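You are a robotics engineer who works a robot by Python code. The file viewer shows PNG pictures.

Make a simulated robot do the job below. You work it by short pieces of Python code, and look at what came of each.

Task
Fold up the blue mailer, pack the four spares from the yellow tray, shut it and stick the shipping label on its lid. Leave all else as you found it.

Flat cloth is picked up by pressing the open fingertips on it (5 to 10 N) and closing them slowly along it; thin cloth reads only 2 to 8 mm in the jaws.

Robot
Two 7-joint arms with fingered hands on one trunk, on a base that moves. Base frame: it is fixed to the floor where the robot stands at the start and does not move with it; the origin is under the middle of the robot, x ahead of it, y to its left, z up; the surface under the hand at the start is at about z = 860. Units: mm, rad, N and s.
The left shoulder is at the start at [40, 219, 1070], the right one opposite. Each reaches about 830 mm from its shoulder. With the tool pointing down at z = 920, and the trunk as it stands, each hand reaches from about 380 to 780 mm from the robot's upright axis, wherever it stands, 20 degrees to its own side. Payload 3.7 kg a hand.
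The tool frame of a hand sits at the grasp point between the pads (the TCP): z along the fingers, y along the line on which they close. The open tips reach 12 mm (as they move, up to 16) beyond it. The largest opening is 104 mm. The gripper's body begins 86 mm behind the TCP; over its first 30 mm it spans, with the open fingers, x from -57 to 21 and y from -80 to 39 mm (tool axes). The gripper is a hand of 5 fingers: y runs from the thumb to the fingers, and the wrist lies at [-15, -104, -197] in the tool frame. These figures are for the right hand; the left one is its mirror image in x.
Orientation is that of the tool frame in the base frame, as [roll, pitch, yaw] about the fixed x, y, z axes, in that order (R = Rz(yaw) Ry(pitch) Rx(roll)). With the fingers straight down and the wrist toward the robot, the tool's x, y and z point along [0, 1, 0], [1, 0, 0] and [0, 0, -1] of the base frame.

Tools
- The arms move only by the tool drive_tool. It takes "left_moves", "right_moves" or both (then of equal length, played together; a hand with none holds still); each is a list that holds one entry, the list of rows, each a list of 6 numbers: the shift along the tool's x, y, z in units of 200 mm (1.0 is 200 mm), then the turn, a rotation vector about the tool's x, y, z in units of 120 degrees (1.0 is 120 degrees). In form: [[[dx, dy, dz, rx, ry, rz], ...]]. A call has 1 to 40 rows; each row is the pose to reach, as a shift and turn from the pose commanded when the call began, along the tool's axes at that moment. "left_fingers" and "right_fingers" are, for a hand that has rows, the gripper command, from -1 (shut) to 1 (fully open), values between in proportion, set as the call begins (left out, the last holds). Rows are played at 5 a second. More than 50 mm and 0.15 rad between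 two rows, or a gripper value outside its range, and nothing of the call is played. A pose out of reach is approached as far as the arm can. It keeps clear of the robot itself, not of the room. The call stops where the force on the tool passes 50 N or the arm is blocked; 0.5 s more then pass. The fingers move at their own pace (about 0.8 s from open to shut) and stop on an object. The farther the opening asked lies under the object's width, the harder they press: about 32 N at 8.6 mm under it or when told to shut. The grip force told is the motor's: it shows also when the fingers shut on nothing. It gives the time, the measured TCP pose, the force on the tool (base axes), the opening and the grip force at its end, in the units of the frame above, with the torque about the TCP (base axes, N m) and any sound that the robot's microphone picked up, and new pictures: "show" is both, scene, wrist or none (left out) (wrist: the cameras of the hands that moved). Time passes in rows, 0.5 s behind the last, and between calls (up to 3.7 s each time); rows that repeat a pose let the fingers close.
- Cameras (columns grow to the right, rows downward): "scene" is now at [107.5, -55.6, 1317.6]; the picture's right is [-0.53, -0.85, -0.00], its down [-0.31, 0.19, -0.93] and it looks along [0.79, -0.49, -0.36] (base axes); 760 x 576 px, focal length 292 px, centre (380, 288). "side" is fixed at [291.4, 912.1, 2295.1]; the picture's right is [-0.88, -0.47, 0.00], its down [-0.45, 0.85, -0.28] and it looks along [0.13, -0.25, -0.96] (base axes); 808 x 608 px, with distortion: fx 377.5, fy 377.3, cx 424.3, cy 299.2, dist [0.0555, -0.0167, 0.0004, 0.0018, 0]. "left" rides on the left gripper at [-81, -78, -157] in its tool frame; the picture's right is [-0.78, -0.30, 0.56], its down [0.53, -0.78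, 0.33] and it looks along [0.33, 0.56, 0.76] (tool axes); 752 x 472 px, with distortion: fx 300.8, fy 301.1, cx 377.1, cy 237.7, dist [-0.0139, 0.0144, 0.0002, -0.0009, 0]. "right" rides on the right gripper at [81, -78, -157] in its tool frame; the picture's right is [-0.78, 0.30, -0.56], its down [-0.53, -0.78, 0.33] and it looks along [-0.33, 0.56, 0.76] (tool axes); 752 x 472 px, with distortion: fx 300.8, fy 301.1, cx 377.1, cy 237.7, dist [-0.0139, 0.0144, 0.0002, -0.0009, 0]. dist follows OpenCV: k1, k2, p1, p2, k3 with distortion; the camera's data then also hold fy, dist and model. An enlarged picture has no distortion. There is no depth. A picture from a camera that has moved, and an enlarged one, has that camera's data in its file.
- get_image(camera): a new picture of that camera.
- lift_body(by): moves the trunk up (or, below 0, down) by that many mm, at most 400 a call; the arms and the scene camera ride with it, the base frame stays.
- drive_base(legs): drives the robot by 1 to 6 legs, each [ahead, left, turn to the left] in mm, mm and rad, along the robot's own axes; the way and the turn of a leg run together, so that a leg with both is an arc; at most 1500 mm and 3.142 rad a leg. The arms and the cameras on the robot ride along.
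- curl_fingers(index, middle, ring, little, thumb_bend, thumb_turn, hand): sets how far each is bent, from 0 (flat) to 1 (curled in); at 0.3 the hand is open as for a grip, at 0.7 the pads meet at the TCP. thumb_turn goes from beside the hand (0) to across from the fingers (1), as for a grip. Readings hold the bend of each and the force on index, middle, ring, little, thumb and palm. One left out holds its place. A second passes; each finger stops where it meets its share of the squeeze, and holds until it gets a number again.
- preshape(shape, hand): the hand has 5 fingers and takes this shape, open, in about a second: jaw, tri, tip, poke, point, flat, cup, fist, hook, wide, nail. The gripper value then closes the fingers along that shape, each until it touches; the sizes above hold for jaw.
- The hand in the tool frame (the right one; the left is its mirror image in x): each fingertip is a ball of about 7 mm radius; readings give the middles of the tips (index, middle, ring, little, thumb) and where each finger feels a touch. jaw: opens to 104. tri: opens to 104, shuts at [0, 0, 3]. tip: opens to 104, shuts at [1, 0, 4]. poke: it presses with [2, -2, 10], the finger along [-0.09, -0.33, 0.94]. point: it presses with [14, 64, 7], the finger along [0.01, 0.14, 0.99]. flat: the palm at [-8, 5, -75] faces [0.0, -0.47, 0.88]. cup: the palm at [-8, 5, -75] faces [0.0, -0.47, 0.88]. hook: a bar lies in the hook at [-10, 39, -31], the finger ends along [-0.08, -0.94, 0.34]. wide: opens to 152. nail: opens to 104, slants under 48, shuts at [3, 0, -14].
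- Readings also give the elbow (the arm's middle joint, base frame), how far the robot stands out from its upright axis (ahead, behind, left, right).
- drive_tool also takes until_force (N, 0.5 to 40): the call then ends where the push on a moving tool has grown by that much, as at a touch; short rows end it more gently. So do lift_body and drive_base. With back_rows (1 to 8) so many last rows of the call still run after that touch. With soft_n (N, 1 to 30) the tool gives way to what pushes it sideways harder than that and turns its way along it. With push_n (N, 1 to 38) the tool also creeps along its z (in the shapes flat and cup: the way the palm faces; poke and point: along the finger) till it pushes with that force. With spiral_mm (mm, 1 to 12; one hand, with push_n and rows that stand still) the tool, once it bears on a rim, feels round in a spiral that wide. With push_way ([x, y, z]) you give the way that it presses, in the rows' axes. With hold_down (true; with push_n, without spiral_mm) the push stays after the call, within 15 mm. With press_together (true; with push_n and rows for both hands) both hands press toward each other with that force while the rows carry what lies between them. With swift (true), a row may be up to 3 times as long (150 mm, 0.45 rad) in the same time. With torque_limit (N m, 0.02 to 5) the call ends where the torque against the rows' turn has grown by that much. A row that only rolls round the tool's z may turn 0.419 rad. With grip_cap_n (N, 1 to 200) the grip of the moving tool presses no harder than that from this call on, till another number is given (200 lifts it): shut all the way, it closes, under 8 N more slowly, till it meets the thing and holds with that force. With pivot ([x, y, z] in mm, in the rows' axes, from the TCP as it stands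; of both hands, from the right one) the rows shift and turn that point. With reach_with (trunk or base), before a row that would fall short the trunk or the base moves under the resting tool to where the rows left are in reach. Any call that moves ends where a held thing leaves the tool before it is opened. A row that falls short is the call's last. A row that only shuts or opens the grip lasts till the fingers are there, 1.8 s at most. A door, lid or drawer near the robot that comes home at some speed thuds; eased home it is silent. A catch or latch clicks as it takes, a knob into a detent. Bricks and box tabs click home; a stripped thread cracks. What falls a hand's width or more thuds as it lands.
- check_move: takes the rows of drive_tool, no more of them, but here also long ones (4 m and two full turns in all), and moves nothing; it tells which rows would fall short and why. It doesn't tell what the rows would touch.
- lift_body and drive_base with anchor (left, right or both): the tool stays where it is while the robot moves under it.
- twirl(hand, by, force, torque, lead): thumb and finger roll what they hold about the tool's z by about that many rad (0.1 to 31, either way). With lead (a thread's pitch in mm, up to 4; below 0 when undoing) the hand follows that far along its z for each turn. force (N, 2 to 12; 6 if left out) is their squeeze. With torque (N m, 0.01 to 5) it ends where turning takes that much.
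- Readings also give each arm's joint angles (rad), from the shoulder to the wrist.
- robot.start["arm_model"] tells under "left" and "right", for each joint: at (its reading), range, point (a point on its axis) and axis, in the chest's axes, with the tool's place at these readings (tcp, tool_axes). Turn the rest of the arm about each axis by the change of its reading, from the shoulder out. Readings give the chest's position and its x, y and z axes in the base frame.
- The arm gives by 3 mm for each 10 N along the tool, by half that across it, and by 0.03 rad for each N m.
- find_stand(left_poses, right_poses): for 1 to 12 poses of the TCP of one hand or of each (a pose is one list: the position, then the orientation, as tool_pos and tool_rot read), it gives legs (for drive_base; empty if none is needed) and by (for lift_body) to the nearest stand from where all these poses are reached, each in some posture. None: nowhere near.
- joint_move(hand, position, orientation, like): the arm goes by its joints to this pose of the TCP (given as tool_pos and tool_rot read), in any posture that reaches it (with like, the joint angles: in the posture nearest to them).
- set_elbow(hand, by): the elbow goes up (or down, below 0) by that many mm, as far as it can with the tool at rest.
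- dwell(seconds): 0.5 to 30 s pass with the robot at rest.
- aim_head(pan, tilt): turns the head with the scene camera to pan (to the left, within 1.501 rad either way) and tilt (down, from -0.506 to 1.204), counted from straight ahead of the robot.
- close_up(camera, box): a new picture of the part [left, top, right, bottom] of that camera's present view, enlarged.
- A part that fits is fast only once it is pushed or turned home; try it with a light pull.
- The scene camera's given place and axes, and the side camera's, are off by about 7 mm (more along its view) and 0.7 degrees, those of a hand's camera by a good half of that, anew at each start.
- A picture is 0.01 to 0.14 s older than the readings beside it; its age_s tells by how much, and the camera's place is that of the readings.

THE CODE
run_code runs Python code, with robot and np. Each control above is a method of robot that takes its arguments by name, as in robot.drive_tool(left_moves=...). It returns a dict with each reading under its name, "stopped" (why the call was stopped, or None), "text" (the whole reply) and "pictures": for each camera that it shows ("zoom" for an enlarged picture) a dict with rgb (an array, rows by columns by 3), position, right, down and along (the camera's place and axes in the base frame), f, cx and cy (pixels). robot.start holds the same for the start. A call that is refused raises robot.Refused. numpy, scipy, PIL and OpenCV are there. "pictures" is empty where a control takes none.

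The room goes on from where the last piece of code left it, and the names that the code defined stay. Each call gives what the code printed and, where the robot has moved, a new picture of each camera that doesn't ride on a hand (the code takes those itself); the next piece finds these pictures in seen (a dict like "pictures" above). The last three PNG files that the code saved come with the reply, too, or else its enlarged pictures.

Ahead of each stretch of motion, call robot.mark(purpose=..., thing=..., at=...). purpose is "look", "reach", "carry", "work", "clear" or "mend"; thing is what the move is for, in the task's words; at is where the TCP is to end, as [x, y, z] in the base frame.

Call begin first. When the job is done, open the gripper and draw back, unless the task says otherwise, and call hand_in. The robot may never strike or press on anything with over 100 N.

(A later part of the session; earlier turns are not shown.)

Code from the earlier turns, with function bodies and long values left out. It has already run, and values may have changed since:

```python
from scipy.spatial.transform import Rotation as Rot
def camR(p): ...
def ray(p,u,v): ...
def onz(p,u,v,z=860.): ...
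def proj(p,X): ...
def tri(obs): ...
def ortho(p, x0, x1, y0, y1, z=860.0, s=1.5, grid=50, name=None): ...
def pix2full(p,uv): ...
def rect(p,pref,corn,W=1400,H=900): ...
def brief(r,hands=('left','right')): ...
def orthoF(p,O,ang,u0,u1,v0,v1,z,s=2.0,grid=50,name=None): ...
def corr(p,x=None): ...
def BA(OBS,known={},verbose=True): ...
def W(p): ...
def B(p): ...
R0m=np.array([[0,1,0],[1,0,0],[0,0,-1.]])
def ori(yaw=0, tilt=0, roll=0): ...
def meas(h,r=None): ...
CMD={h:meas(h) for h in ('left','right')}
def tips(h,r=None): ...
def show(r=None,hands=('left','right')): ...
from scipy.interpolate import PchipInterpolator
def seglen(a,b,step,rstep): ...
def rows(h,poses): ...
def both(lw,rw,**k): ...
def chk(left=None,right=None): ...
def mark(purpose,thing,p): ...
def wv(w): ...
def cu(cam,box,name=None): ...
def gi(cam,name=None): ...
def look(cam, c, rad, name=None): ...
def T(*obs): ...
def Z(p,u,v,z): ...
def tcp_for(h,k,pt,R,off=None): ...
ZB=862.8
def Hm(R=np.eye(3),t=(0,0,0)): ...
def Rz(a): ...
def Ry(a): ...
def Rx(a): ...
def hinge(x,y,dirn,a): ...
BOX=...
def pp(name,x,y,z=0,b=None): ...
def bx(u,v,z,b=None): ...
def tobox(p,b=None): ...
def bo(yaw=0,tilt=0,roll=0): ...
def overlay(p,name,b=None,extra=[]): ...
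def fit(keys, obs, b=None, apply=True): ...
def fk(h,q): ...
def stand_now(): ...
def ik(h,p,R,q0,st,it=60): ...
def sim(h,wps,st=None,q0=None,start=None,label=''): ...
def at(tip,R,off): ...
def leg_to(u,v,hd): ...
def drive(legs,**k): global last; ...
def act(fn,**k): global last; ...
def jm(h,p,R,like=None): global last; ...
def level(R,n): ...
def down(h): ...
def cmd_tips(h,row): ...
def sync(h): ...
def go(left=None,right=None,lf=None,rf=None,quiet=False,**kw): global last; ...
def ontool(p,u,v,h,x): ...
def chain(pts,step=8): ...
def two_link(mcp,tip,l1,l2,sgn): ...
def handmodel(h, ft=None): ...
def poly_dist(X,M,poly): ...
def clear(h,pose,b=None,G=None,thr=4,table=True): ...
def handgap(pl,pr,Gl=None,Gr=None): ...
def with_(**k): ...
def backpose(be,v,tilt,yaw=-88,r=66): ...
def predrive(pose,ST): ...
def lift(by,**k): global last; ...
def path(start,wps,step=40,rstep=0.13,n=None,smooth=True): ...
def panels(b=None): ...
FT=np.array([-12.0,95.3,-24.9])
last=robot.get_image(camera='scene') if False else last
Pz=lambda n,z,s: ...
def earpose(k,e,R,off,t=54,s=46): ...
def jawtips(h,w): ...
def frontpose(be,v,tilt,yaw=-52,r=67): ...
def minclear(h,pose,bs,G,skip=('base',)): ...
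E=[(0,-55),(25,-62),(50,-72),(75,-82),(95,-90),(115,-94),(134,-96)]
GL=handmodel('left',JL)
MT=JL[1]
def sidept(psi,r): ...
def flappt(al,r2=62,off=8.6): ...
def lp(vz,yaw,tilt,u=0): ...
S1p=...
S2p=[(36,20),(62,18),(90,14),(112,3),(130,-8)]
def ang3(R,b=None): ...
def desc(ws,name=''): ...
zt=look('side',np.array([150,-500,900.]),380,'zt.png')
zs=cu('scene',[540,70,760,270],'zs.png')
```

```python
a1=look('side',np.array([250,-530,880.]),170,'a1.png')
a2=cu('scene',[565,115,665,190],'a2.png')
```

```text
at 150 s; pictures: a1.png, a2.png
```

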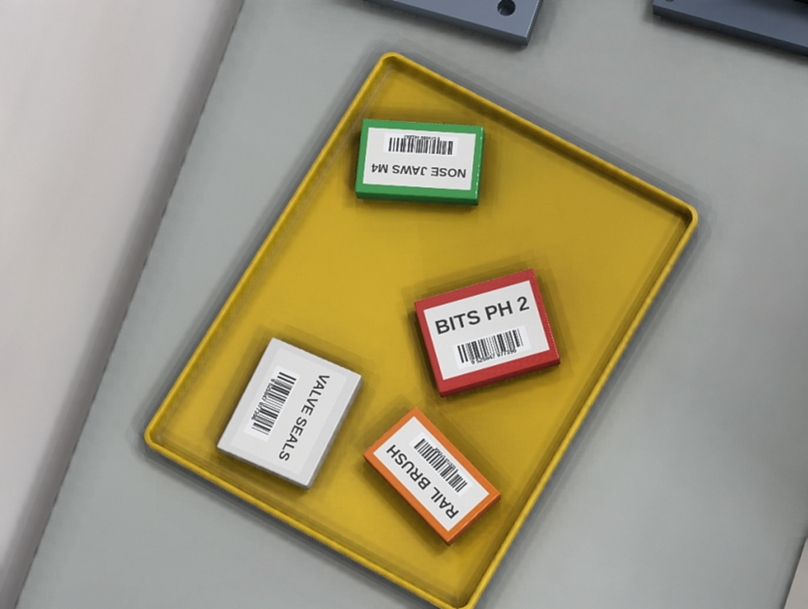

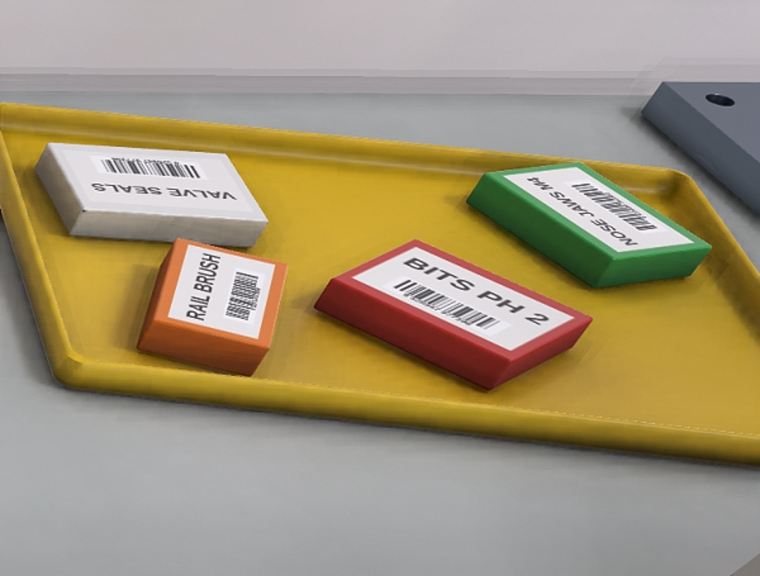

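```python
SP={'white':[((219,441),(48,142)),((273,337),(226,153)),((361,375),(268,221)),((309,480),(84,209))],
'orange':[((365,454),(177,238)),((415,407),(288,264)),((501,494),(270,348)),((451,540),(152,321))],
'red':[((415,301),(331,278)),((533,268),(416,239)),((559,353),(593,318)),((440,386),(511,360))],
'green':[((356,191),(484,173)),((363,119),(580,162)),((484,124),(712,245)),((478,197),(614,260))]}
SPC={}
for k,c in SP.items():
    P=[]
    for s_,h_ in c:
        X=T((a1,*s_),(a2,*h_))
        P.append(X if not isinstance(X,tuple) else X[0])
    P=np.array(P);SPC[k]=P
    e1_=(P[1]-P[0]+P[2]-P[3])/2;e2_=(P[3]-P[0]+P[2]-P[1])/2
    print(k,P.mean(0),'len',np.linalg.norm(e1_[:2]).round(1),np.degrees(np.arctan2(e1_[1],e1_[0])).round(1),np.linalg.norm(e2_[:2]).round(1),np.degrees(np.arctan2(e2_[1],e2_[0])).round(1),P[:,2])
for s_ in [(147,437),(391,52),(697,212),(463,610)]:
    print(Z(a1,*s_,875))
for s_,z_ in [((645,473),862),((731,172),862),((541,392),1125),((652,43),1125),((496,428),862)]:
    print('card',Z(zt,*s_,z_))
print(T((zt,541,392),(zs,626,43)))
```

```text
white [ 295.78 -458.8   871.56] len 67.5 -98.0 55.3 172.8 [871.32 871.99 871.61 871.3 ]
orange [ 207.33 -445.54  873.08] len 38.7 -119.0 69.6 150.9 [873.3  872.87 873.39 872.74]
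red [ 204.61 -533.93  873.31] len 51.2 -171.1 55.7 167.4 [849.62 890.16 894.34 859.14]
green [ 272.57 -621.39  872.35] len 44.5 -76.7 69.4 -166.6 [872.42 872.2  872.69 872.1 ]
[ 365.75 -419.9   875.  ]
[ 308.52 -677.93  875.  ]
[ 110.6  -633.98  875.  ]
[ 167.25 -376.97  875.  ]
card [-190.93 -389.62  862.  ]
card [-202.41 -806.86  862.  ]
card [ -41.21 -393.1  1125.  ]
card [ -53.49 -810.43 1125.  ]
card [  -0.46 -391.02  862.  ]
(array([ -40.36, -392.63, 1122.64]), [1.3, 1.3])
at 150 s; pictures: none, as the robot has not moved
```

```python
B0=dict(BOX)
NB=dict(BOX); NB.update(u=-152,v=-5,th=-28)
ST=(-680,155,-19.6,1128)
def bxo(b,yaw=0,tilt=0,roll=0): return Rz(b['th'])[:3,:3]@ori(yaw,tilt,roll)
print(np.allclose(bxo(BOX,10,20,30),bo(10,20,30)))
print('left pinch in box',tobox(meas('left')[0]),ang3(meas('left')[1]),'right',tobox(CMD['right'][0]),ang3(CMD['right'][1]))
rel=tobox(meas('left')[0])
Lfin=(bx(*rel,NB)+[0,0,4],bxo(NB,-90))
Lpre=predrive(Lfin,ST); print('Lpre',Lpre[0],ang3(Lpre[1]))
q=sim('left',[Lpre],label='Lpre')
FTR=FT*[-1,1,1]
JR=jawtips('right',62);GRj=handmodel('right',JR);GLh=handmodel('left',jawtips('left',58))
BOX.update(NB)
HL=(bx(20,42,13),bo(-84,0,15))
print(clear('left',HL,BOX,GLh,thr=12))
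qh=sim('left',[(bx(0,114,100),bo(-90)),(bx(15,50,100),bo(-86,0,10)),HL],st=ST,q0=q,start=Lfin,label='hold')
MTR=MT*[-1,1,1]
def rp(vz,yaw,tilt,u=0): return (at(bx(u,-vz[0],vz[1]),bo(yaw,tilt),MTR) if not isinstance(at(bx(u,-vz[0],vz[1]),bo(yaw,tilt),MTR),tuple) else at(bx(u,-vz[0],vz[1]),bo(yaw,tilt),MTR)[0],bo(yaw,tilt))
print(lp(sidept(5,141),-62,45), tobox(lp(sidept(5,141),-62,45)[0]))
for (al,t_) in S2p: print(al,tobox(lp(flappt(al),-90,t_)[0]))
BOX.update(B0)
```

```text
True
left pinch in box [-10.3  116.18  27.4 ] [-90.26  -0.44   0.29] right [ 20.33 -49.79   1.43] [ 85.56  -0.97 -15.  ]
Lpre [-168.22  308.15  893.5 ] [-106.68    0.      0.  ]
Lpre left [-168.22  308.15  893.5 ] q [1.28, 0.49, -1.09, 1.02, 1.79, -1.51, -1.24] margin 0.49 j6 worst 0 elbow [-409.48  517.13 1055.04] wrist [-138.74  409.44 1090.74]
['index-base 1', 'index-TABLE 4', 'middle-base 5', 'middle-TABLE 8', 'thumb-base 4', 'thumb-eFL 10', 'thumb-eBL 11', 'thumb-r1L 9', 'thumb-r2L 7', 'thumb-TABLE 6']
hold left [-98.48  95.66 962.8 ] q [1.42, 0.44, -1.08, 0.95, 1.81, -1.61, -1.2] margin 0.39 j6 worst 0 elbow [-254.4   365.16 1092.45] wrist [ -36.2   180.8  1160.04]
hold left [-115.28   32.11  962.8 ] q [1.38, 0.44, -1.09, 1.2, 1.7, -1.37, -1.01] margin 0.64 j6 worst 0 elbow [-255.96  364.68 1080.52] wrist [ -90.6   135.43 1159.68]
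hold left [-114.62   22.69  875.8 ] q [1.21, 0.47, -1.14, 1.29, 1.57, -1.14, -1.04] margin 0.87 j6 worst 0 elbow [-267.63  377.76 1033.83] wrist [-109.4   133.2  1070.21]
(array([-41.66, 252.91, 849.65]), array([[ 1.  ,  0.  ,  0.  ],
       [ 0.  , -0.71, -0.71],
       [ 0.  ,  0.71, -0.71]])) [-23.66 279.52 -13.15]
36 [-11.   123.58 132.26]
62 [-11.   101.32 114.43]
90 [-11.    89.24  87.98]
112 [-11.    90.06  70.49]
130 [-11.    96.16  58.83]
at 150 s; pictures: none, as the robot has not moved
```

```python
def rp(vz,yaw,tilt,u=0):
    return at(bx(u,-vz[0],vz[1]),bo(yaw,tilt),MTR)
BOX.update(NB)
ewR=[earpose('eFR',e,bo(-y,-6),FTR,t=55,s=38) for e,y in E]
desc(ewR,'front ear')
Eb=[(0,92),(25,92),(50,92),(75,92),(95,91),(115,90),(134,88)]
ebR=[earpose('eBR',e,bo(y,-6),FTR,t=55,s=38) for e,y in Eb]
desc(ebR,'back ear')
preE=(bx(-150,-268,30),bo(54,-6))
qe=sim('right',[preE]+ewR[::2]+[(bx(8,-290,28),bo(88,-5)),(bx(110,-300,25),bo(92,-6))]+ebR[::2],st=ST,start=predrive(preE,(ST[0],ST[1],ST[2],ST[3])) if False else preE)
swR=[rp(sidept(*a),-y,t_) for a,y,t_,_ in S1p]+[rp(flappt(al),90,t_) for al,t_ in S2p]
qs=sim('right',swR,st=ST,q0=qe,start=ebR[-1])
for w_ in swR: print(handgap(HL,w_,GLh,GRj),end=' ')
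BOX.update(B0)
```

```text
front ear
    [-135. -257.   21.] [55.  6. -0.] idx tip [ -70. -184.   36.]
    [-100. -261.   23.] [62.  6.  0.] idx tip [ -44. -180.   38.]
    [ -63. -254.   25.] [72.  6.  0.] idx tip [ -21. -165.   40.]
    [ -32. -236.   26.] [82.  6.  0.] idx tip [  -6. -141.   41.]
    [ -13. -217.   26.] [90.  6.  0.] idx tip [  -1. -119.   41.]
    [  -9. -196.   26.] [94.  6.  0.] idx tip [ -4. -98.  41.]
    [ -13. -179.   26.] [96.  6.  0.] idx tip [-12. -81.  40.]
back ear
    [ 107. -267.   20.] [92.  6.  0.] idx tip [ 116. -170.   35.]
    [  83. -266.   24.] [92.  6.  0.] idx tip [  92. -168.   38.]
    [  62. -254.   27.] [92.  6.  0.] idx tip [  71. -157.   42.]
    [  48. -235.   29.] [92.  6.  0.] idx tip [  57. -137.   44.]
    [  42. -216.   30.] [91.  6.  0.] idx tip [  52. -119.   44.]
    [  42. -197.   29.] [90.  6.  0.] idx tip [  54. -100.   44.]
    [  47. -181.   28.] [88.  6.  0.] idx tip [ 62. -84.  43.]
 right [-410.26 -171.21  892.8 ] q [0.93, 1.27, -0.98, 2.3, 1.33, -1.14, 0.19] margin 0.22 j4 worst 0 elbow [-726.64 -375.25 1072.81] wrist [-478.39 -221.17 1099.96]
 right [-392.24 -168.5   883.72] q [0.94, 1.2, -0.99, 2.24, 1.3, -1.15, 0.16] margin 0.28 j4 worst 0 elbow [-707.93 -372.83 1060.59] wrist [-459.49 -219.65 1090.88]
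 right [-326.74 -199.49  887.6 ] q [1.04, 1.01, -1.0, 1.85, 1.54, -1.25, -0.38] margin 0.66 j4 worst 0 elbow [-649.91 -362.26 1047.  ] wrist [-376.13 -268.09 1094.77]
 right [-265.57 -189.99  889.23] q [1.15, 0.76, -1.03, 1.5, 1.63, -1.4, -0.79] margin 0.61 j6 worst 0 elbow [-572.94 -332.   1041.19] wrist [-291.36 -270.53 1096.35]
 right [-247.8  -156.88  888.37] q [1.18, 0.65, -1.06, 1.43, 1.63, -1.43, -0.85] margin 0.58 j6 worst 0 elbow [-543.47 -313.47 1039.55] wrist [-265.02 -239.67 1095.48]
 right [-281.08 -264.81  890.8 ] q [1.14, 0.86, -0.98, 1.38, 1.71, -1.44, -0.97] margin 0.57 j6 worst 0 elbow [-600.92 -347.25 1048.15] wrist [-311.48 -347.5  1096.42]
 right [-195.72 -321.53  887.8 ] q [1.4, 0.44, -1.04, 0.43, 1.64, -1.58, -1.5] margin 0.40 j4 worst 0 elbow [-481.75 -272.91 1090.29] wrist [-218.73 -402.92 1094.89]
 right [-183.05 -291.34  882.91] q [1.37, 0.43, -1.05, 0.54, 1.63, -1.54, -1.4] margin 0.46 j6 worst 0 elbow [-480.83 -269.93 1081.02] wrist [-206.12 -372.7  1090.03]
 right [-216.39 -258.82  889.59] q [1.26, 0.61, -1.02, 1.01, 1.66, -1.51, -1.14] margin 0.50 j6 worst 0 elbow [-528.47 -308.37 1057.53] wrist [-239.4  -340.19 1096.69]
 right [-216.63 -215.76  892.39] q [1.24, 0.61, -1.04, 1.17, 1.63, -1.46, -0.98] margin 0.55 j6 worst 0 elbow [-530.25 -307.8  1051.19] wrist [-241.03 -296.72 1099.52]
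 right [-195.87 -186.92  890.91] q [1.25, 0.54, -1.06, 1.15, 1.59, -1.41, -0.88] margin 0.59 j6 worst 0 elbow [-512.78 -293.25 1050.56] wrist [-224.44 -266.51 1098.02]
 right [-302.82 -235.26  795.55] q [0.08, 0.86, -0.31, 1.56, 2.4, -0.66, -1.65] margin 0.47 j5 worst 0 elbow [-761.82 -297.39  919.61] wrist [-480.07 -354.91  861.17]
 right [-304.11 -240.7   849.65] q [0.15, 0.97, -0.31, 1.63, 2.42, -0.71, -1.53] margin 0.45 j5 worst 0 elbow [-759.52 -321.2   949.28] wrist [-472.6  -372.41  915.28]
 right [-294.2  -229.8   908.95] q [0.42, 1.03, -0.45, 1.61, 2.36, -0.88, -1.34] margin 0.50 j5 worst 0 elbow [-724.81 -343.54  980.66] wrist [-434.53 -386.19  985.67]
 right [-272.81 -201.4   957.33] q [0.81, 0.95, -0.64, 1.52, 2.2, -1.13, -1.13] margin 0.66 j5 worst 0 elbow [-657.48 -349.55 1005.99] wrist [-370.48 -373.04 1062.46]
 right [-245.5  -157.42  986.49] q [1.08, 0.81, -0.8, 1.48, 2.03, -1.25, -0.94] margin 0.76 j6 worst 0 elbow [-592.93 -339.11 1033.16] wrist [-314.67 -319.55 1124.24]
 right [-219.73 -108.95  995.06] q [1.18, 0.69, -0.89, 1.49, 1.91, -1.22, -0.79] margin 0.79 j6 worst 0 elbow [-553.48 -321.75 1044.44] wrist [-284.21 -262.19 1144.72]
 right [-209.28  -89.3   977.23] q [1.19, 0.64, -0.94, 1.47, 1.85, -1.19, -0.76] margin 0.82 j6 worst 0 elbow [-540.08 -311.63 1041.05] wrist [-271.22 -237.86 1132.6 ]
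 right [-203.61  -78.63  950.78] q [1.19, 0.59, -1.0, 1.46, 1.78, -1.18, -0.74] margin 0.83 j6 worst 0 elbow [-529.73 -303.   1038.49] wrist [-260.28 -217.28 1116.95]
 right [-203.99  -79.36  933.29] q [1.27, 0.54, -1.1, 1.42, 1.68, -1.26, -0.65] margin 0.74 j6 worst 0 elbow [-509.78 -292.25 1055.65] wrist [-244.52 -187.59 1124.86]
 right [-206.86  -84.74  921.63] q [1.35, 0.47, -1.2, 1.38, 1.6, -1.37, -0.58] margin 0.64 j6 worst 0 elbow [-490.58 -278.48 1072.47] wrist [-229.23 -158.84 1131.54]
(242, 'middle', 'index') (232, 'middle', 'index') (213, 'middle', 'index') (183, 'middle', 'middle') (140, 'middle', 'middle') (91, 'middle', 'middle') (63, 'middle', 'middle') (40, 'middle', 'ring') (31, 'middle', 'ring') (26, 'middle', 'ring')
at 150 s; pictures: none, as the robot has not moved
```

```python
def keys(h,kf,start=None):
    s0=start or CMD[h]
    ts=np.array([0]+[k for k,_ in kf],float);P=np.array([s0[0]]+[w[0] for _,w in kf],float)
    Rs=Rot.from_matrix(np.array([s0[1]]+[w[1] for _,w in kf]))
    rv=(Rs*Rs[len(Rs)//2].inv()).as_rotvec();Rm=Rs[len(Rs)//2]
    tt=np.arange(1,int(ts[-1])+1)
    pi=PchipInterpolator(ts,P,axis=0)(tt);ri=PchipInterpolator(ts,rv,axis=0)(tt)
    out=[(pi[i],(Rot.from_rotvec(ri[i])*Rm).as_matrix()) for i in range(len(tt))]
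    al=[s0]+out
    dm=max(np.linalg.norm(al[i+1][0]-al[i][0]) for i in range(len(out)))
    rm=max(Rot.from_matrix(al[i+1][1]@al[i][1].T).magnitude() for i in range(len(out)))
    if dm>49.5 or rm>0.148: print('!! step too long',h,round(dm,1),round(rm,3))
    return out
ST=(-670,150,-19.6,1128)
c_,R_=predrive((np.array([NB['u'],NB['v'],ZB]),Rz(NB['th'])[:3,:3]),ST)
PB=dict(NB);PB.update(u=c_[0],v=c_[1],th=np.degrees(np.arctan2(R_[1,0],R_[0,0])));print(PB['u'],PB['v'],PB['th'])
Lpre=(bx(*rel,PB)+[0,0,3],bxo(PB,-90))
pl_,Rl_=CMD['left'];pm=meas('left')[0]
lw=keys('left',[(2,(pm+[0,0,1],Rl_)),(4,(pm+[0,0,3],Rl_)),(12,Lpre),(14,Lpre)])
MB=dict(PB);MB.update(u=(PB['u']+B0['u'])/2,v=(PB['v']+B0['v'])/2,th=(PB['th']+B0['th'])/2)
rw=keys('right',[(2,(bx(20,-52,35,B0),bxo(B0,85,0,-15))),(4,(bx(12,-75,100,B0),bxo(B0,83,0,-12))),(8,(bx(-50,-185,118,MB),bxo(MB,72,-3,-4))),(12,(bx(-120,-265,92,PB),bxo(PB,62,-6))),(14,(bx(-132,-272,60,PB),bxo(PB,61,-6)))])
GR58=handmodel('right',jawtips('right',58))
for i,w_ in enumerate(rw):
    f_=np.clip((i+1-4)/8,0,1);b_=dict(B0);b_.update({k:B0[k]+(PB[k]-B0[k])*f_ for k in('u','v','th')})
    print(i+1,minclear('right',w_,[b_],GR58),end='; ')
print(); print(chk(lw,rw))
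```

```text
-185.36146325531388 192.95822545743601 -8.035067771157262
Traceback (most recent call last):
  File "code100", line 25, in <module>
    print(i+1,minclear('right',w_,[b_],GR58),end='; ')
              ~~~~~~~~^^^^^^^^^^^^^^^^^^^^^^
  File "code68", line 6, in minclear
    for n,(M,poly) in Pn.items():
          ^^^^^^^^
TypeError: cannot unpack non-iterable numpy.float64 object
at 150 s; pictures: none, as the robot has not moved
```

```python
for i,w_ in enumerate(rw):
    f_=np.clip((i+1-4)/8,0,1);b_=dict(B0);b_.update({k:B0[k]+(PB[k]-B0[k])*f_ for k in('u','v','th')})
    print(i+1,minclear('right',w_,[panels(b_)],GR58),handgap(lw[i],w_,handmodel('left'),GR58)[0],end='; ')
print(); print(chk(lw,rw))
```

```text
1 (15.2, 'back') 60; 2 (18.2, 'back') 62; 3 (24.8, 'lid') 76; 4 (32.3, 'lid') 95; 5 (36.5, 'lid') 116; 6 (51.5, 'lid') 146; 7 (58.2, 'front') 179; 8 (47.9, 'eFR') 207; 9 (35.7, 'eFR') 232; 10 (34.4, 'eFR') 258; 11 (42.4, 'eFR') 282; 12 (48.3, 'eFR') 296; 13 (46.8, 'eFR') 303; 14 (42.2, 'eFR') 304; 
every row is in reach
left fingertips at the last pose, as now bent (base frame): [[59.0, 1305.0, 890.0], [75.0, 1305.0, 890.0], [91.0, 1306.0, 894.0], [106.0, 1307.0, 906.0], [61.0, 1324.0, 892.0]]
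right fingertips at the last pose, as now bent (base frame): [[-21.0, 955.0, 915.0], [-9.0, 949.0, 914.0], [8.0, 943.0, 917.0], [23.0, 939.0, 929.0], [-46.0, 886.0, 922.0]]
None
at 150 s; pictures: scene, side
```

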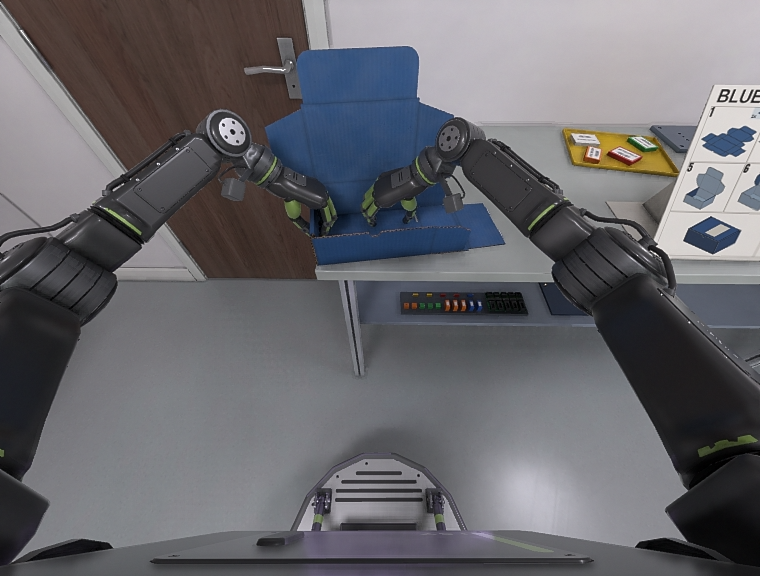

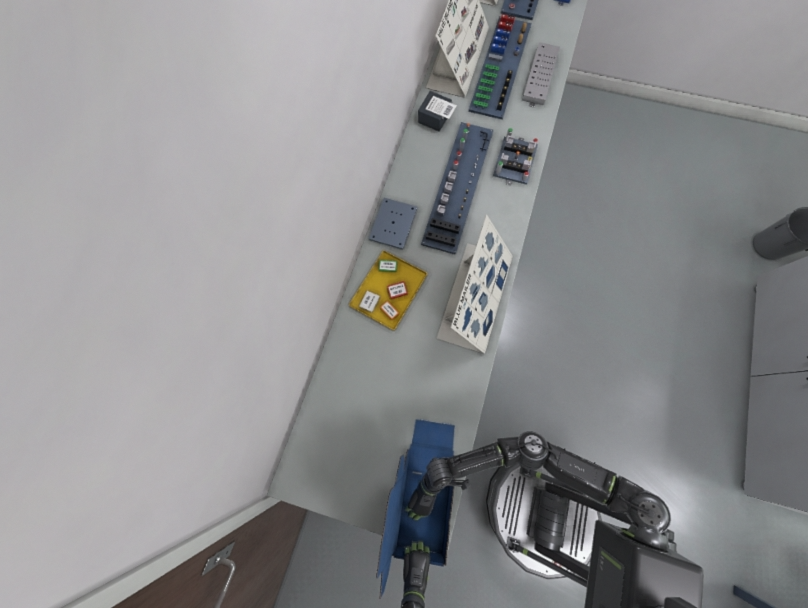

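```python
mark('carry','blue mailer: turn it so the right flap juts over the bench edge',Lpre[0])
go(left=lw,right=rw)
r=gi('right','r.png')
```

```text
t 153.7 stopped: None chest z 1125.0 []
  left p [-181.06  309.08  892.4 ] err [-1.62 -0.7  -0.76] 0.3 F [-0.63 -0.58  0.4 ] w 9.3 elbow [-418.84  534.15 1047.4 ] ff [16.7, 7.3, 0.6, 0.0, 24.2, 0.0]
     q [1.251, 0.546, -1.07, 1.154, 1.785, -1.501, -1.178]
  right p [-351.53  -55.71  921.5 ] err [ 2.53  2.42 -0.19] 0.3 F [-0.49 -0.41 -0.5 ] w 59.3 elbow [-575.49 -352.06 1080.5 ] ff [0.0, 0.0, 0.0, 0.1, 0.0, 0.0]
     q [1.031, 1.267, -0.944, 2.255, 1.511, -1.211, 0.017]
  TEXT: left joints allow a turn about the tool's z of: [0.873, -4.189] | right joints allow a turn about the tool's z of: [2.443, -3.316]
at 154 s; pictures: scene, side, r.png
```

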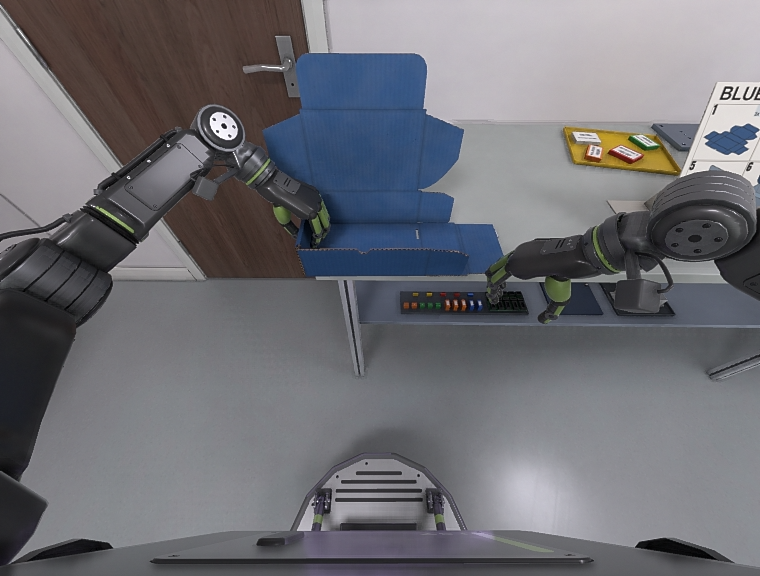

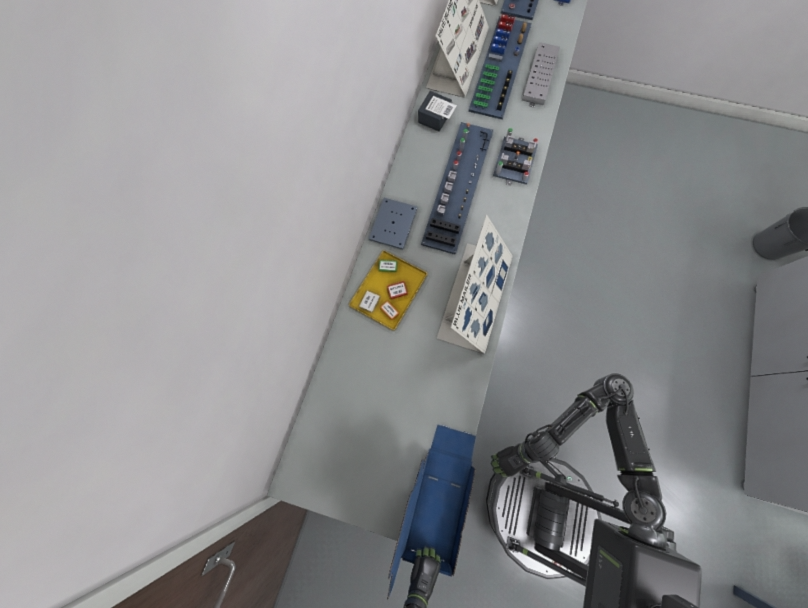

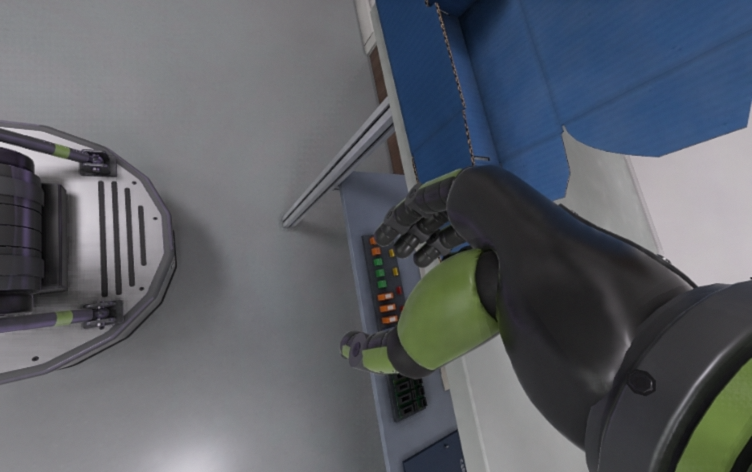

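```python
BOX.update(PB)
s=cu('scene',[240,40,540,290],'s.png'); sd=look('side',bx(0,-60,40),280,'sd.png')
l=gi('left','l.png')
for k,(M,poly) in panels().items(): print(k,np.round(np.array(poly),0).tolist())
```

```text
base [[-78.0, -118.0], [78.0, -118.0], [78.0, 118.0], [-78.0, 118.0]]
front [[0.0, -116.0], [79.0, -116.0], [79.0, 116.0], [0.0, 116.0]]
eFL [[0.0, 3.0], [72.0, 3.0], [72.0, 62.0], [48.0, 73.0], [0.0, 76.0]]
eFR [[0.0, -3.0], [72.0, -3.0], [72.0, -62.0], [48.0, -73.0], [0.0, -76.0]]
back [[0.0, -116.0], [80.0, -116.0], [80.0, 116.0], [0.0, 116.0]]
eBL [[0.0, -3.0], [72.0, -3.0], [72.0, -62.0], [48.0, -73.0], [0.0, -76.0]]
eBR [[0.0, 3.0], [72.0, 3.0], [72.0, 62.0], [48.0, 73.0], [0.0, 76.0]]
lid [[0.0, -107.0], [150.0, -107.0], [150.0, 107.0], [0.0, 107.0]]
tuck [[0, -102], [55, -102], [69, -96], [75, -82], [75, 82], [69, 96], [55, 102], [0, 102]]
dL [[0.0, -2.0], [20.0, -6.0], [38.0, -18.0], [55.0, -39.0], [71.0, -66.0], [71.0, -118.0], [0.0, -144.0]]
sL [[0.0, -78.0], [82.0, -78.0], [82.0, 78.0], [0.0, 78.0]]
r1L [[0.0, -74.0], [6.0, -74.0], [6.0, 74.0], [0.0, 74.0]]
r2L [[0.0, -74.0], [78.0, -70.0], [78.0, 70.0], [0.0, 74.0]]
dR [[0.0, 2.0], [20.0, 6.0], [38.0, 18.0], [55.0, 39.0], [71.0, 66.0], [71.0, 118.0], [0.0, 144.0]]
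sR [[0.0, -78.0], [82.0, -78.0], [82.0, 78.0], [0.0, 78.0]]
r1R [[0.0, -74.0], [6.0, -74.0], [6.0, 74.0], [0.0, 74.0]]
r2R [[0.0, -74.0], [78.0, -70.0], [78.0, 70.0], [0.0, 74.0]]
at 154 s; pictures: s.png, sd.png, l.png
```

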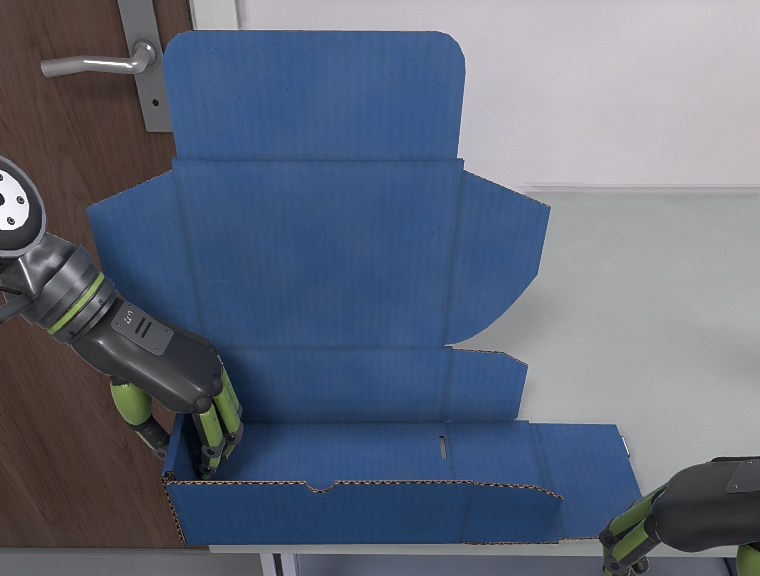

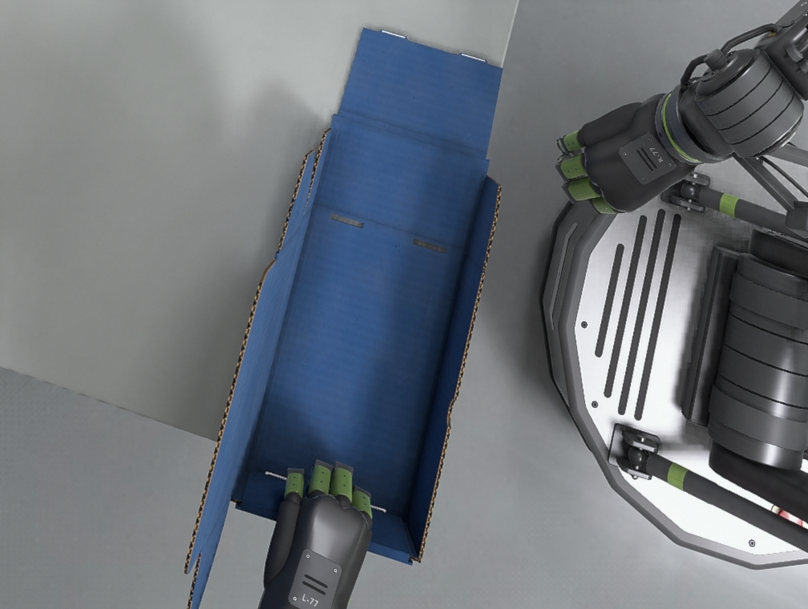

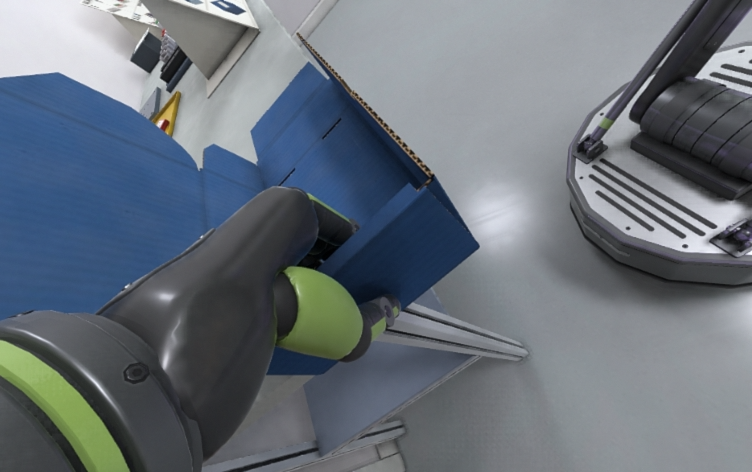

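```python
fit(['u','v','th','front','back','lid'],[(sd,364,28,'r2R',78,-70),(sd,502,68,'r2R',78,70),(s,617,424,'r2R',78,-70)]) if False else None
print(pp('r2R',78,70),pp('r2R',78,-70),pp('sR',81.5,77.5),pp('eFR',71.5,-62),pp('eBR',71.5,62),pp('lid',150.5,107.4),pp('dR',71,118))
t1=look('side',np.array([-150,-90,863.]),75,'t1.png')
t2=look('side',np.array([-170,305,863.]),75,'t2.png')
t3=cu('scene',[450,205,520,260],'t3.png')
```

```text
[-155.75  -98.04  861.4 ] [-294.37  -78.47  861.4 ] [-136.51  -15.42  861.4 ] [-293.52   19.37  923.17] [-125.69   -4.32  922.72] [ -62.45  284.07 1089.73] [-106.6     1.67 1057.51]
at 154 s; pictures: t1.png, t2.png, t3.png
```

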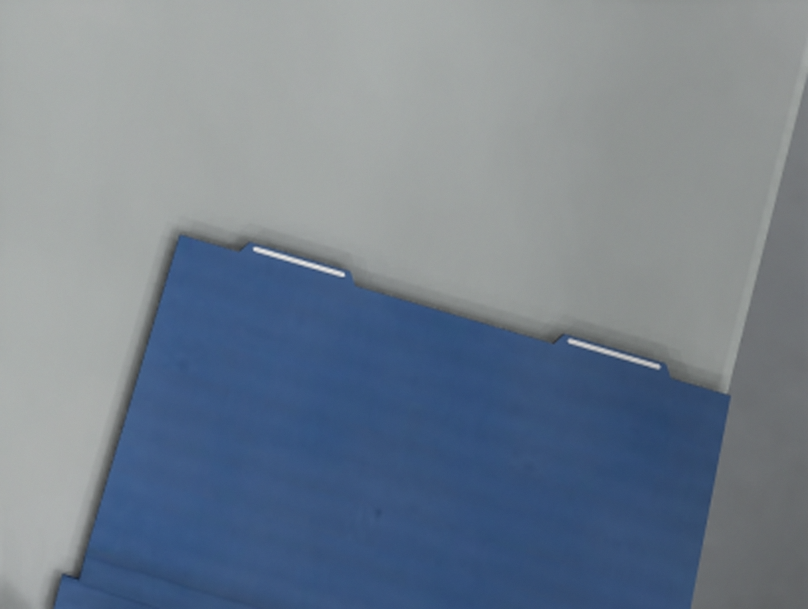

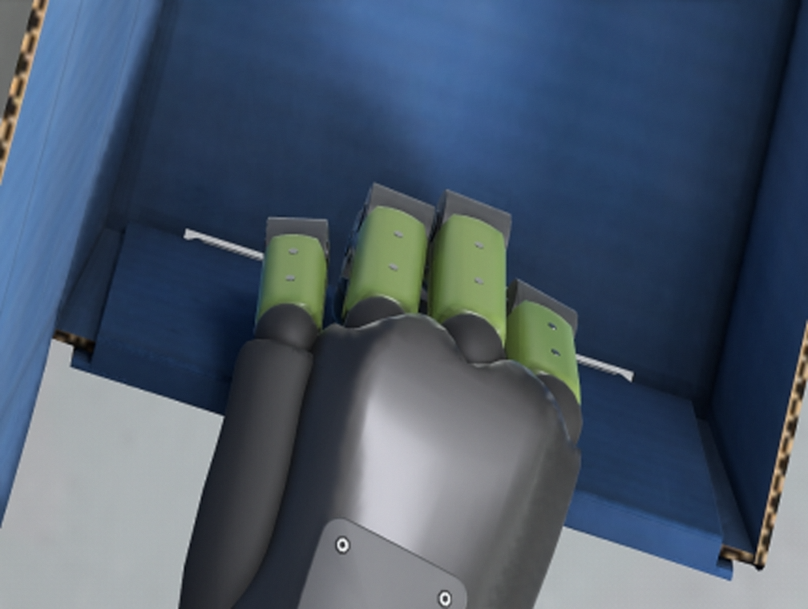

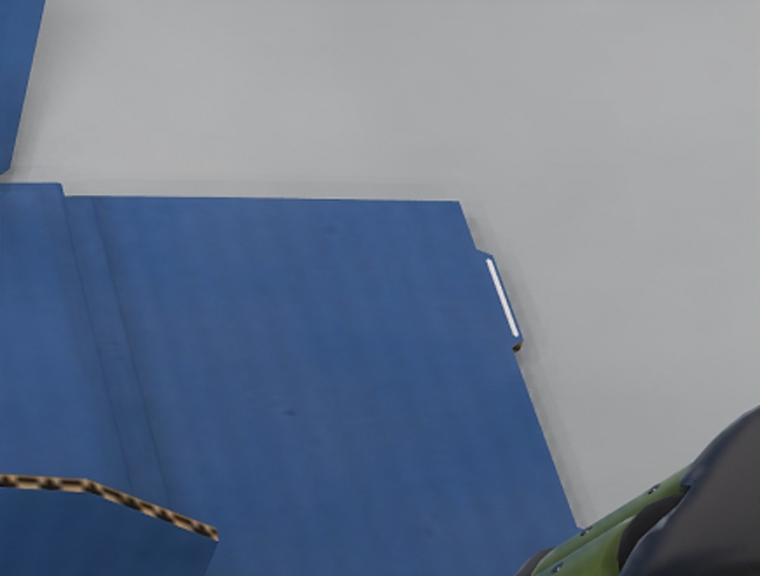

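```python
ob=[(t1,179,235,'r2R',78,70,1.4),(t1,730,396,'r2R',78,-70,1.4),(t1,62,574,'sR',81.5,77.5,1.4),(t3,458,201,'r2R',78,70,1.4),(t3,62,183,'sR',81.5,77.5,1.4),
(s,562,497,'eFR',71.5,-62),(s,527,364,'eBR',71.5,62),(s,550,207,'dR',71,118),(s,538,273,'dR',71,66),(s,87,207,'dL',71,-118),(s,463,158,'lid',150.5,-107.4),(s,173,158,'lid',150.5,107.4),(s,165,484,'front',79,-115.5),(sd,499,185,'eFR',71.5,-62),(sd,328,131,'eBR',71.5,62)]
print(pp('front',79,-115.5),pp('front',79,115.5))
fit(['u','v','th','front','back','lid','eFR','eBR','dR','dL'],ob[:12]+ob[13:])
print(BOX)
overlay(s,'o1.png');overlay(sd,'o2.png')
print(tobox(meas('left')[0]),ang3(meas('left')[1]))
```

```text
[-252.68  319.11  940.11] [-284.97   90.37  940.11]
{'u': -164.2, 'v': 191.8, 'th': 0.7, 'front': 84.6, 'back': 83.1, 'lid': 0.4, 'eFR': -1.1, 'eBR': 2.0, 'dR': 2.9, 'dL': 2.5} res mm [1.   1.   0.24 0.64 1.18 0.29 2.05 0.55 1.1  1.4  0.52 0.71 0.2  1.89]
{'u': -164.19913938508316, 'v': 191.7524930169524, 'th': 0.744521693941515, 'front': 84.57234176747134, 'back': 83.05265892033216, 'lid': 0.3523831606824997, 'tuck': 0, 'dL': 2.4902989563497933, 'dR': 2.890536966195303, 'eFL': 93.78996173606492, 'eFR': -1.1210339645006937, 'eBL': 92.02450232888596, 'eBR': 1.971496651216535, 'sL': 90, 'sR': 0, 'r1L': 90, 'r2L': 90, 'r1R': 0, 'r2R': 0, 'z': 0, 'rx': 0, 'ry': 0}
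[-15.33 117.54  29.6 ] [-98.52  -0.09   0.  ]
at 154 s; pictures: o1.png, o2.png
```

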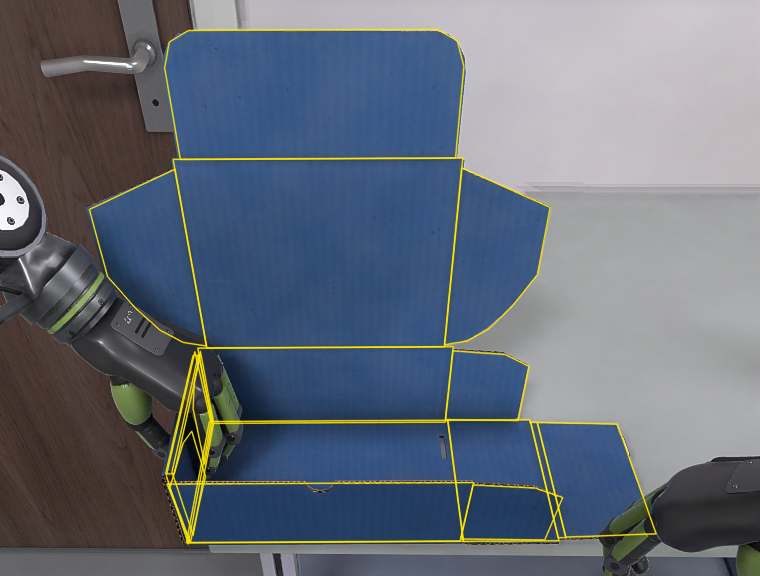

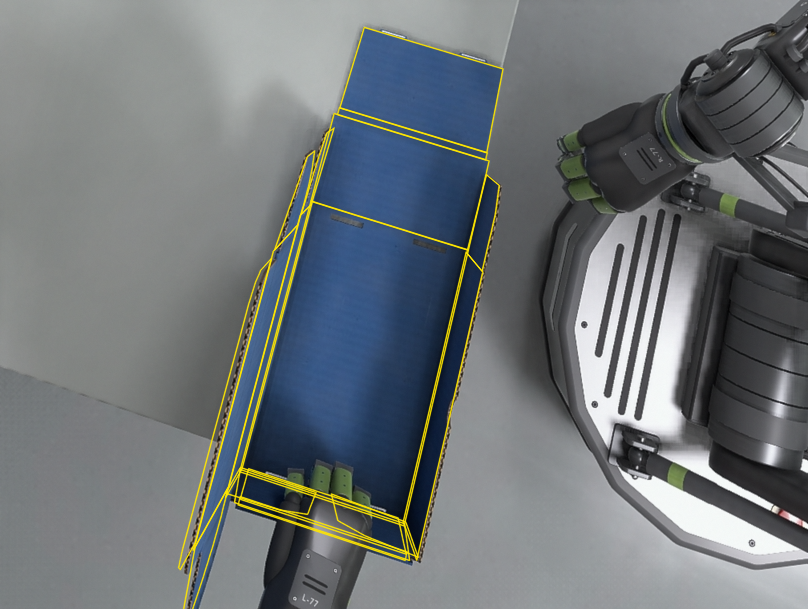

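```python
mark('carry','blue mailer: slide it so the right flap juts over the bench edge',bx(*rel,NB))
drive([leg_to(*ST[:3])])
mark('reach','front right ear of the mailer',bx(-130,-262,24,NB))
act(robot.curl_fingers,index=0,middle=1,ring=1,little=1,hand='right')
print(last['right_fingertips'])
BOX.update(u=NB['u'],v=NB['v'],th=NB['th'])
s=cu('scene',[240,40,540,290],'s.png'); sd=look('side',bx(0,-60,40),280,'sd.png')
```

```text
stand [-665.   151.9  -19.5 1125. ]
t 155.6 stopped: None chest z 1125.0 []
  left p [-108.09  102.    892.9 ] err [ 0.36 -0.36 -0.03] 0.1 F [-0.73  1.38  0.1 ] w 9.3 elbow [-256.57  396.33 1048.1 ] ff [15.1, 8.2, 1.2, 0.0, 24.9, 0.1]
     q [1.251, 0.545, -1.072, 1.15, 1.785, -1.503, -1.178]
  right p [-396.22 -183.15  922.4 ] err [ 0.13 -0.93  0.02] 0.1 F [-0.18  0.14  0.  ] w 59.3 elbow [-710.01 -381.08 1077.4 ] ff [0.0, 0.0, 0.0, 0.1, 0.0, 0.1]
     q [1.031, 1.265, -0.944, 2.255, 1.511, -1.211, 0.017]
Traceback (most recent call last):
  File "code106", line 4, in <module>
    act(robot.curl_fingers,index=0,middle=1,ring=1,little=1,hand='right')
    ~~~^^^^^^^^^^^^^^^^^^^^^^^^^^^^^^^^^^^^^^^^^^^^^^^^^^^^^^^^^^^^^^^^^^
  File "code31", line 4, in act
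    last=getattr(robot,fn)(**k); return last
         ~~~~~~~^^^^^^^^^^
TypeError: attribute name must be string, not 'function'
at 156 s; pictures: scene, side
```

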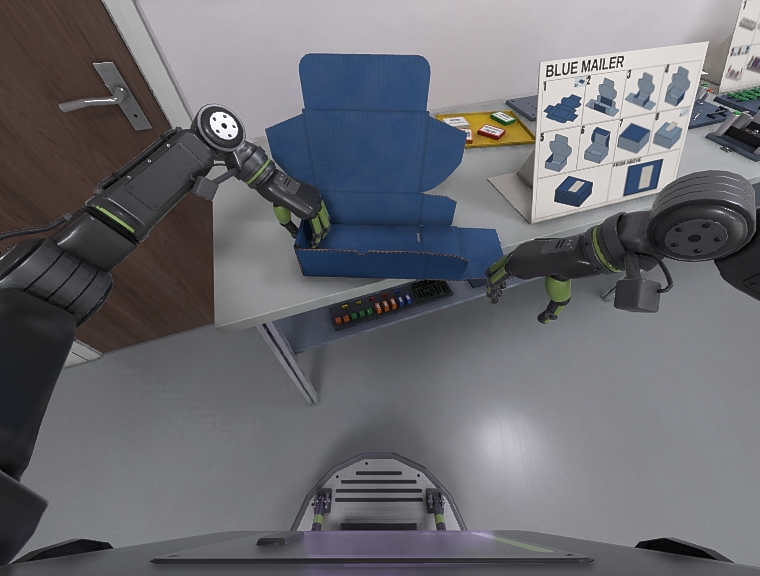

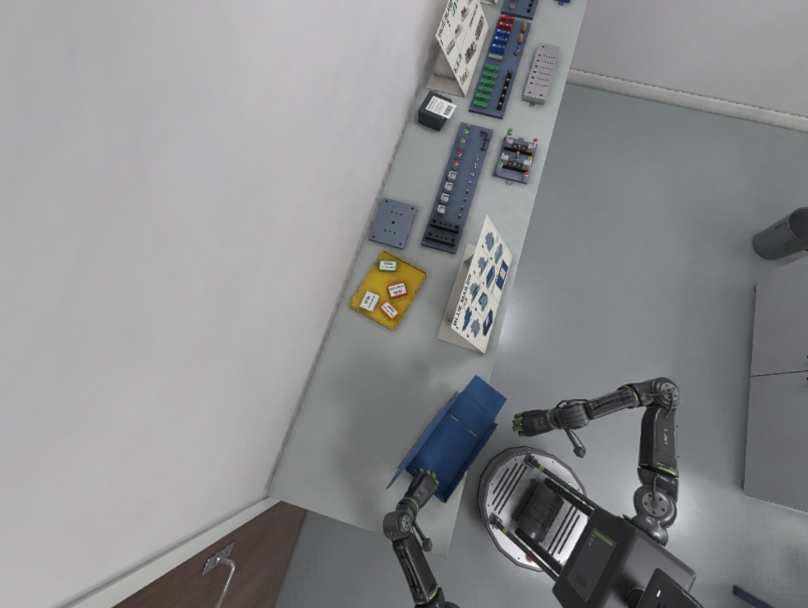

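```python
act('curl_fingers',index=0,middle=1,ring=1,little=1,hand='right')
print(last['right_fingertips'])
BOX.update(u=-135,v=-5,th=-21)
s=cu('scene',[240,40,540,290],'s.png'); sd=look('side',bx(0,-60,40),280,'sd.png')
```

```text
[[11.2, 89.2, -17.0], [-10.8, -11.2, -19.5], [-24.8, -12.0, -20.0], [-34.7, -8.8, -22.1], [0.3, -37.3, 3.4]]
at 157 s; pictures: scene, side, s.png, sd.png
```

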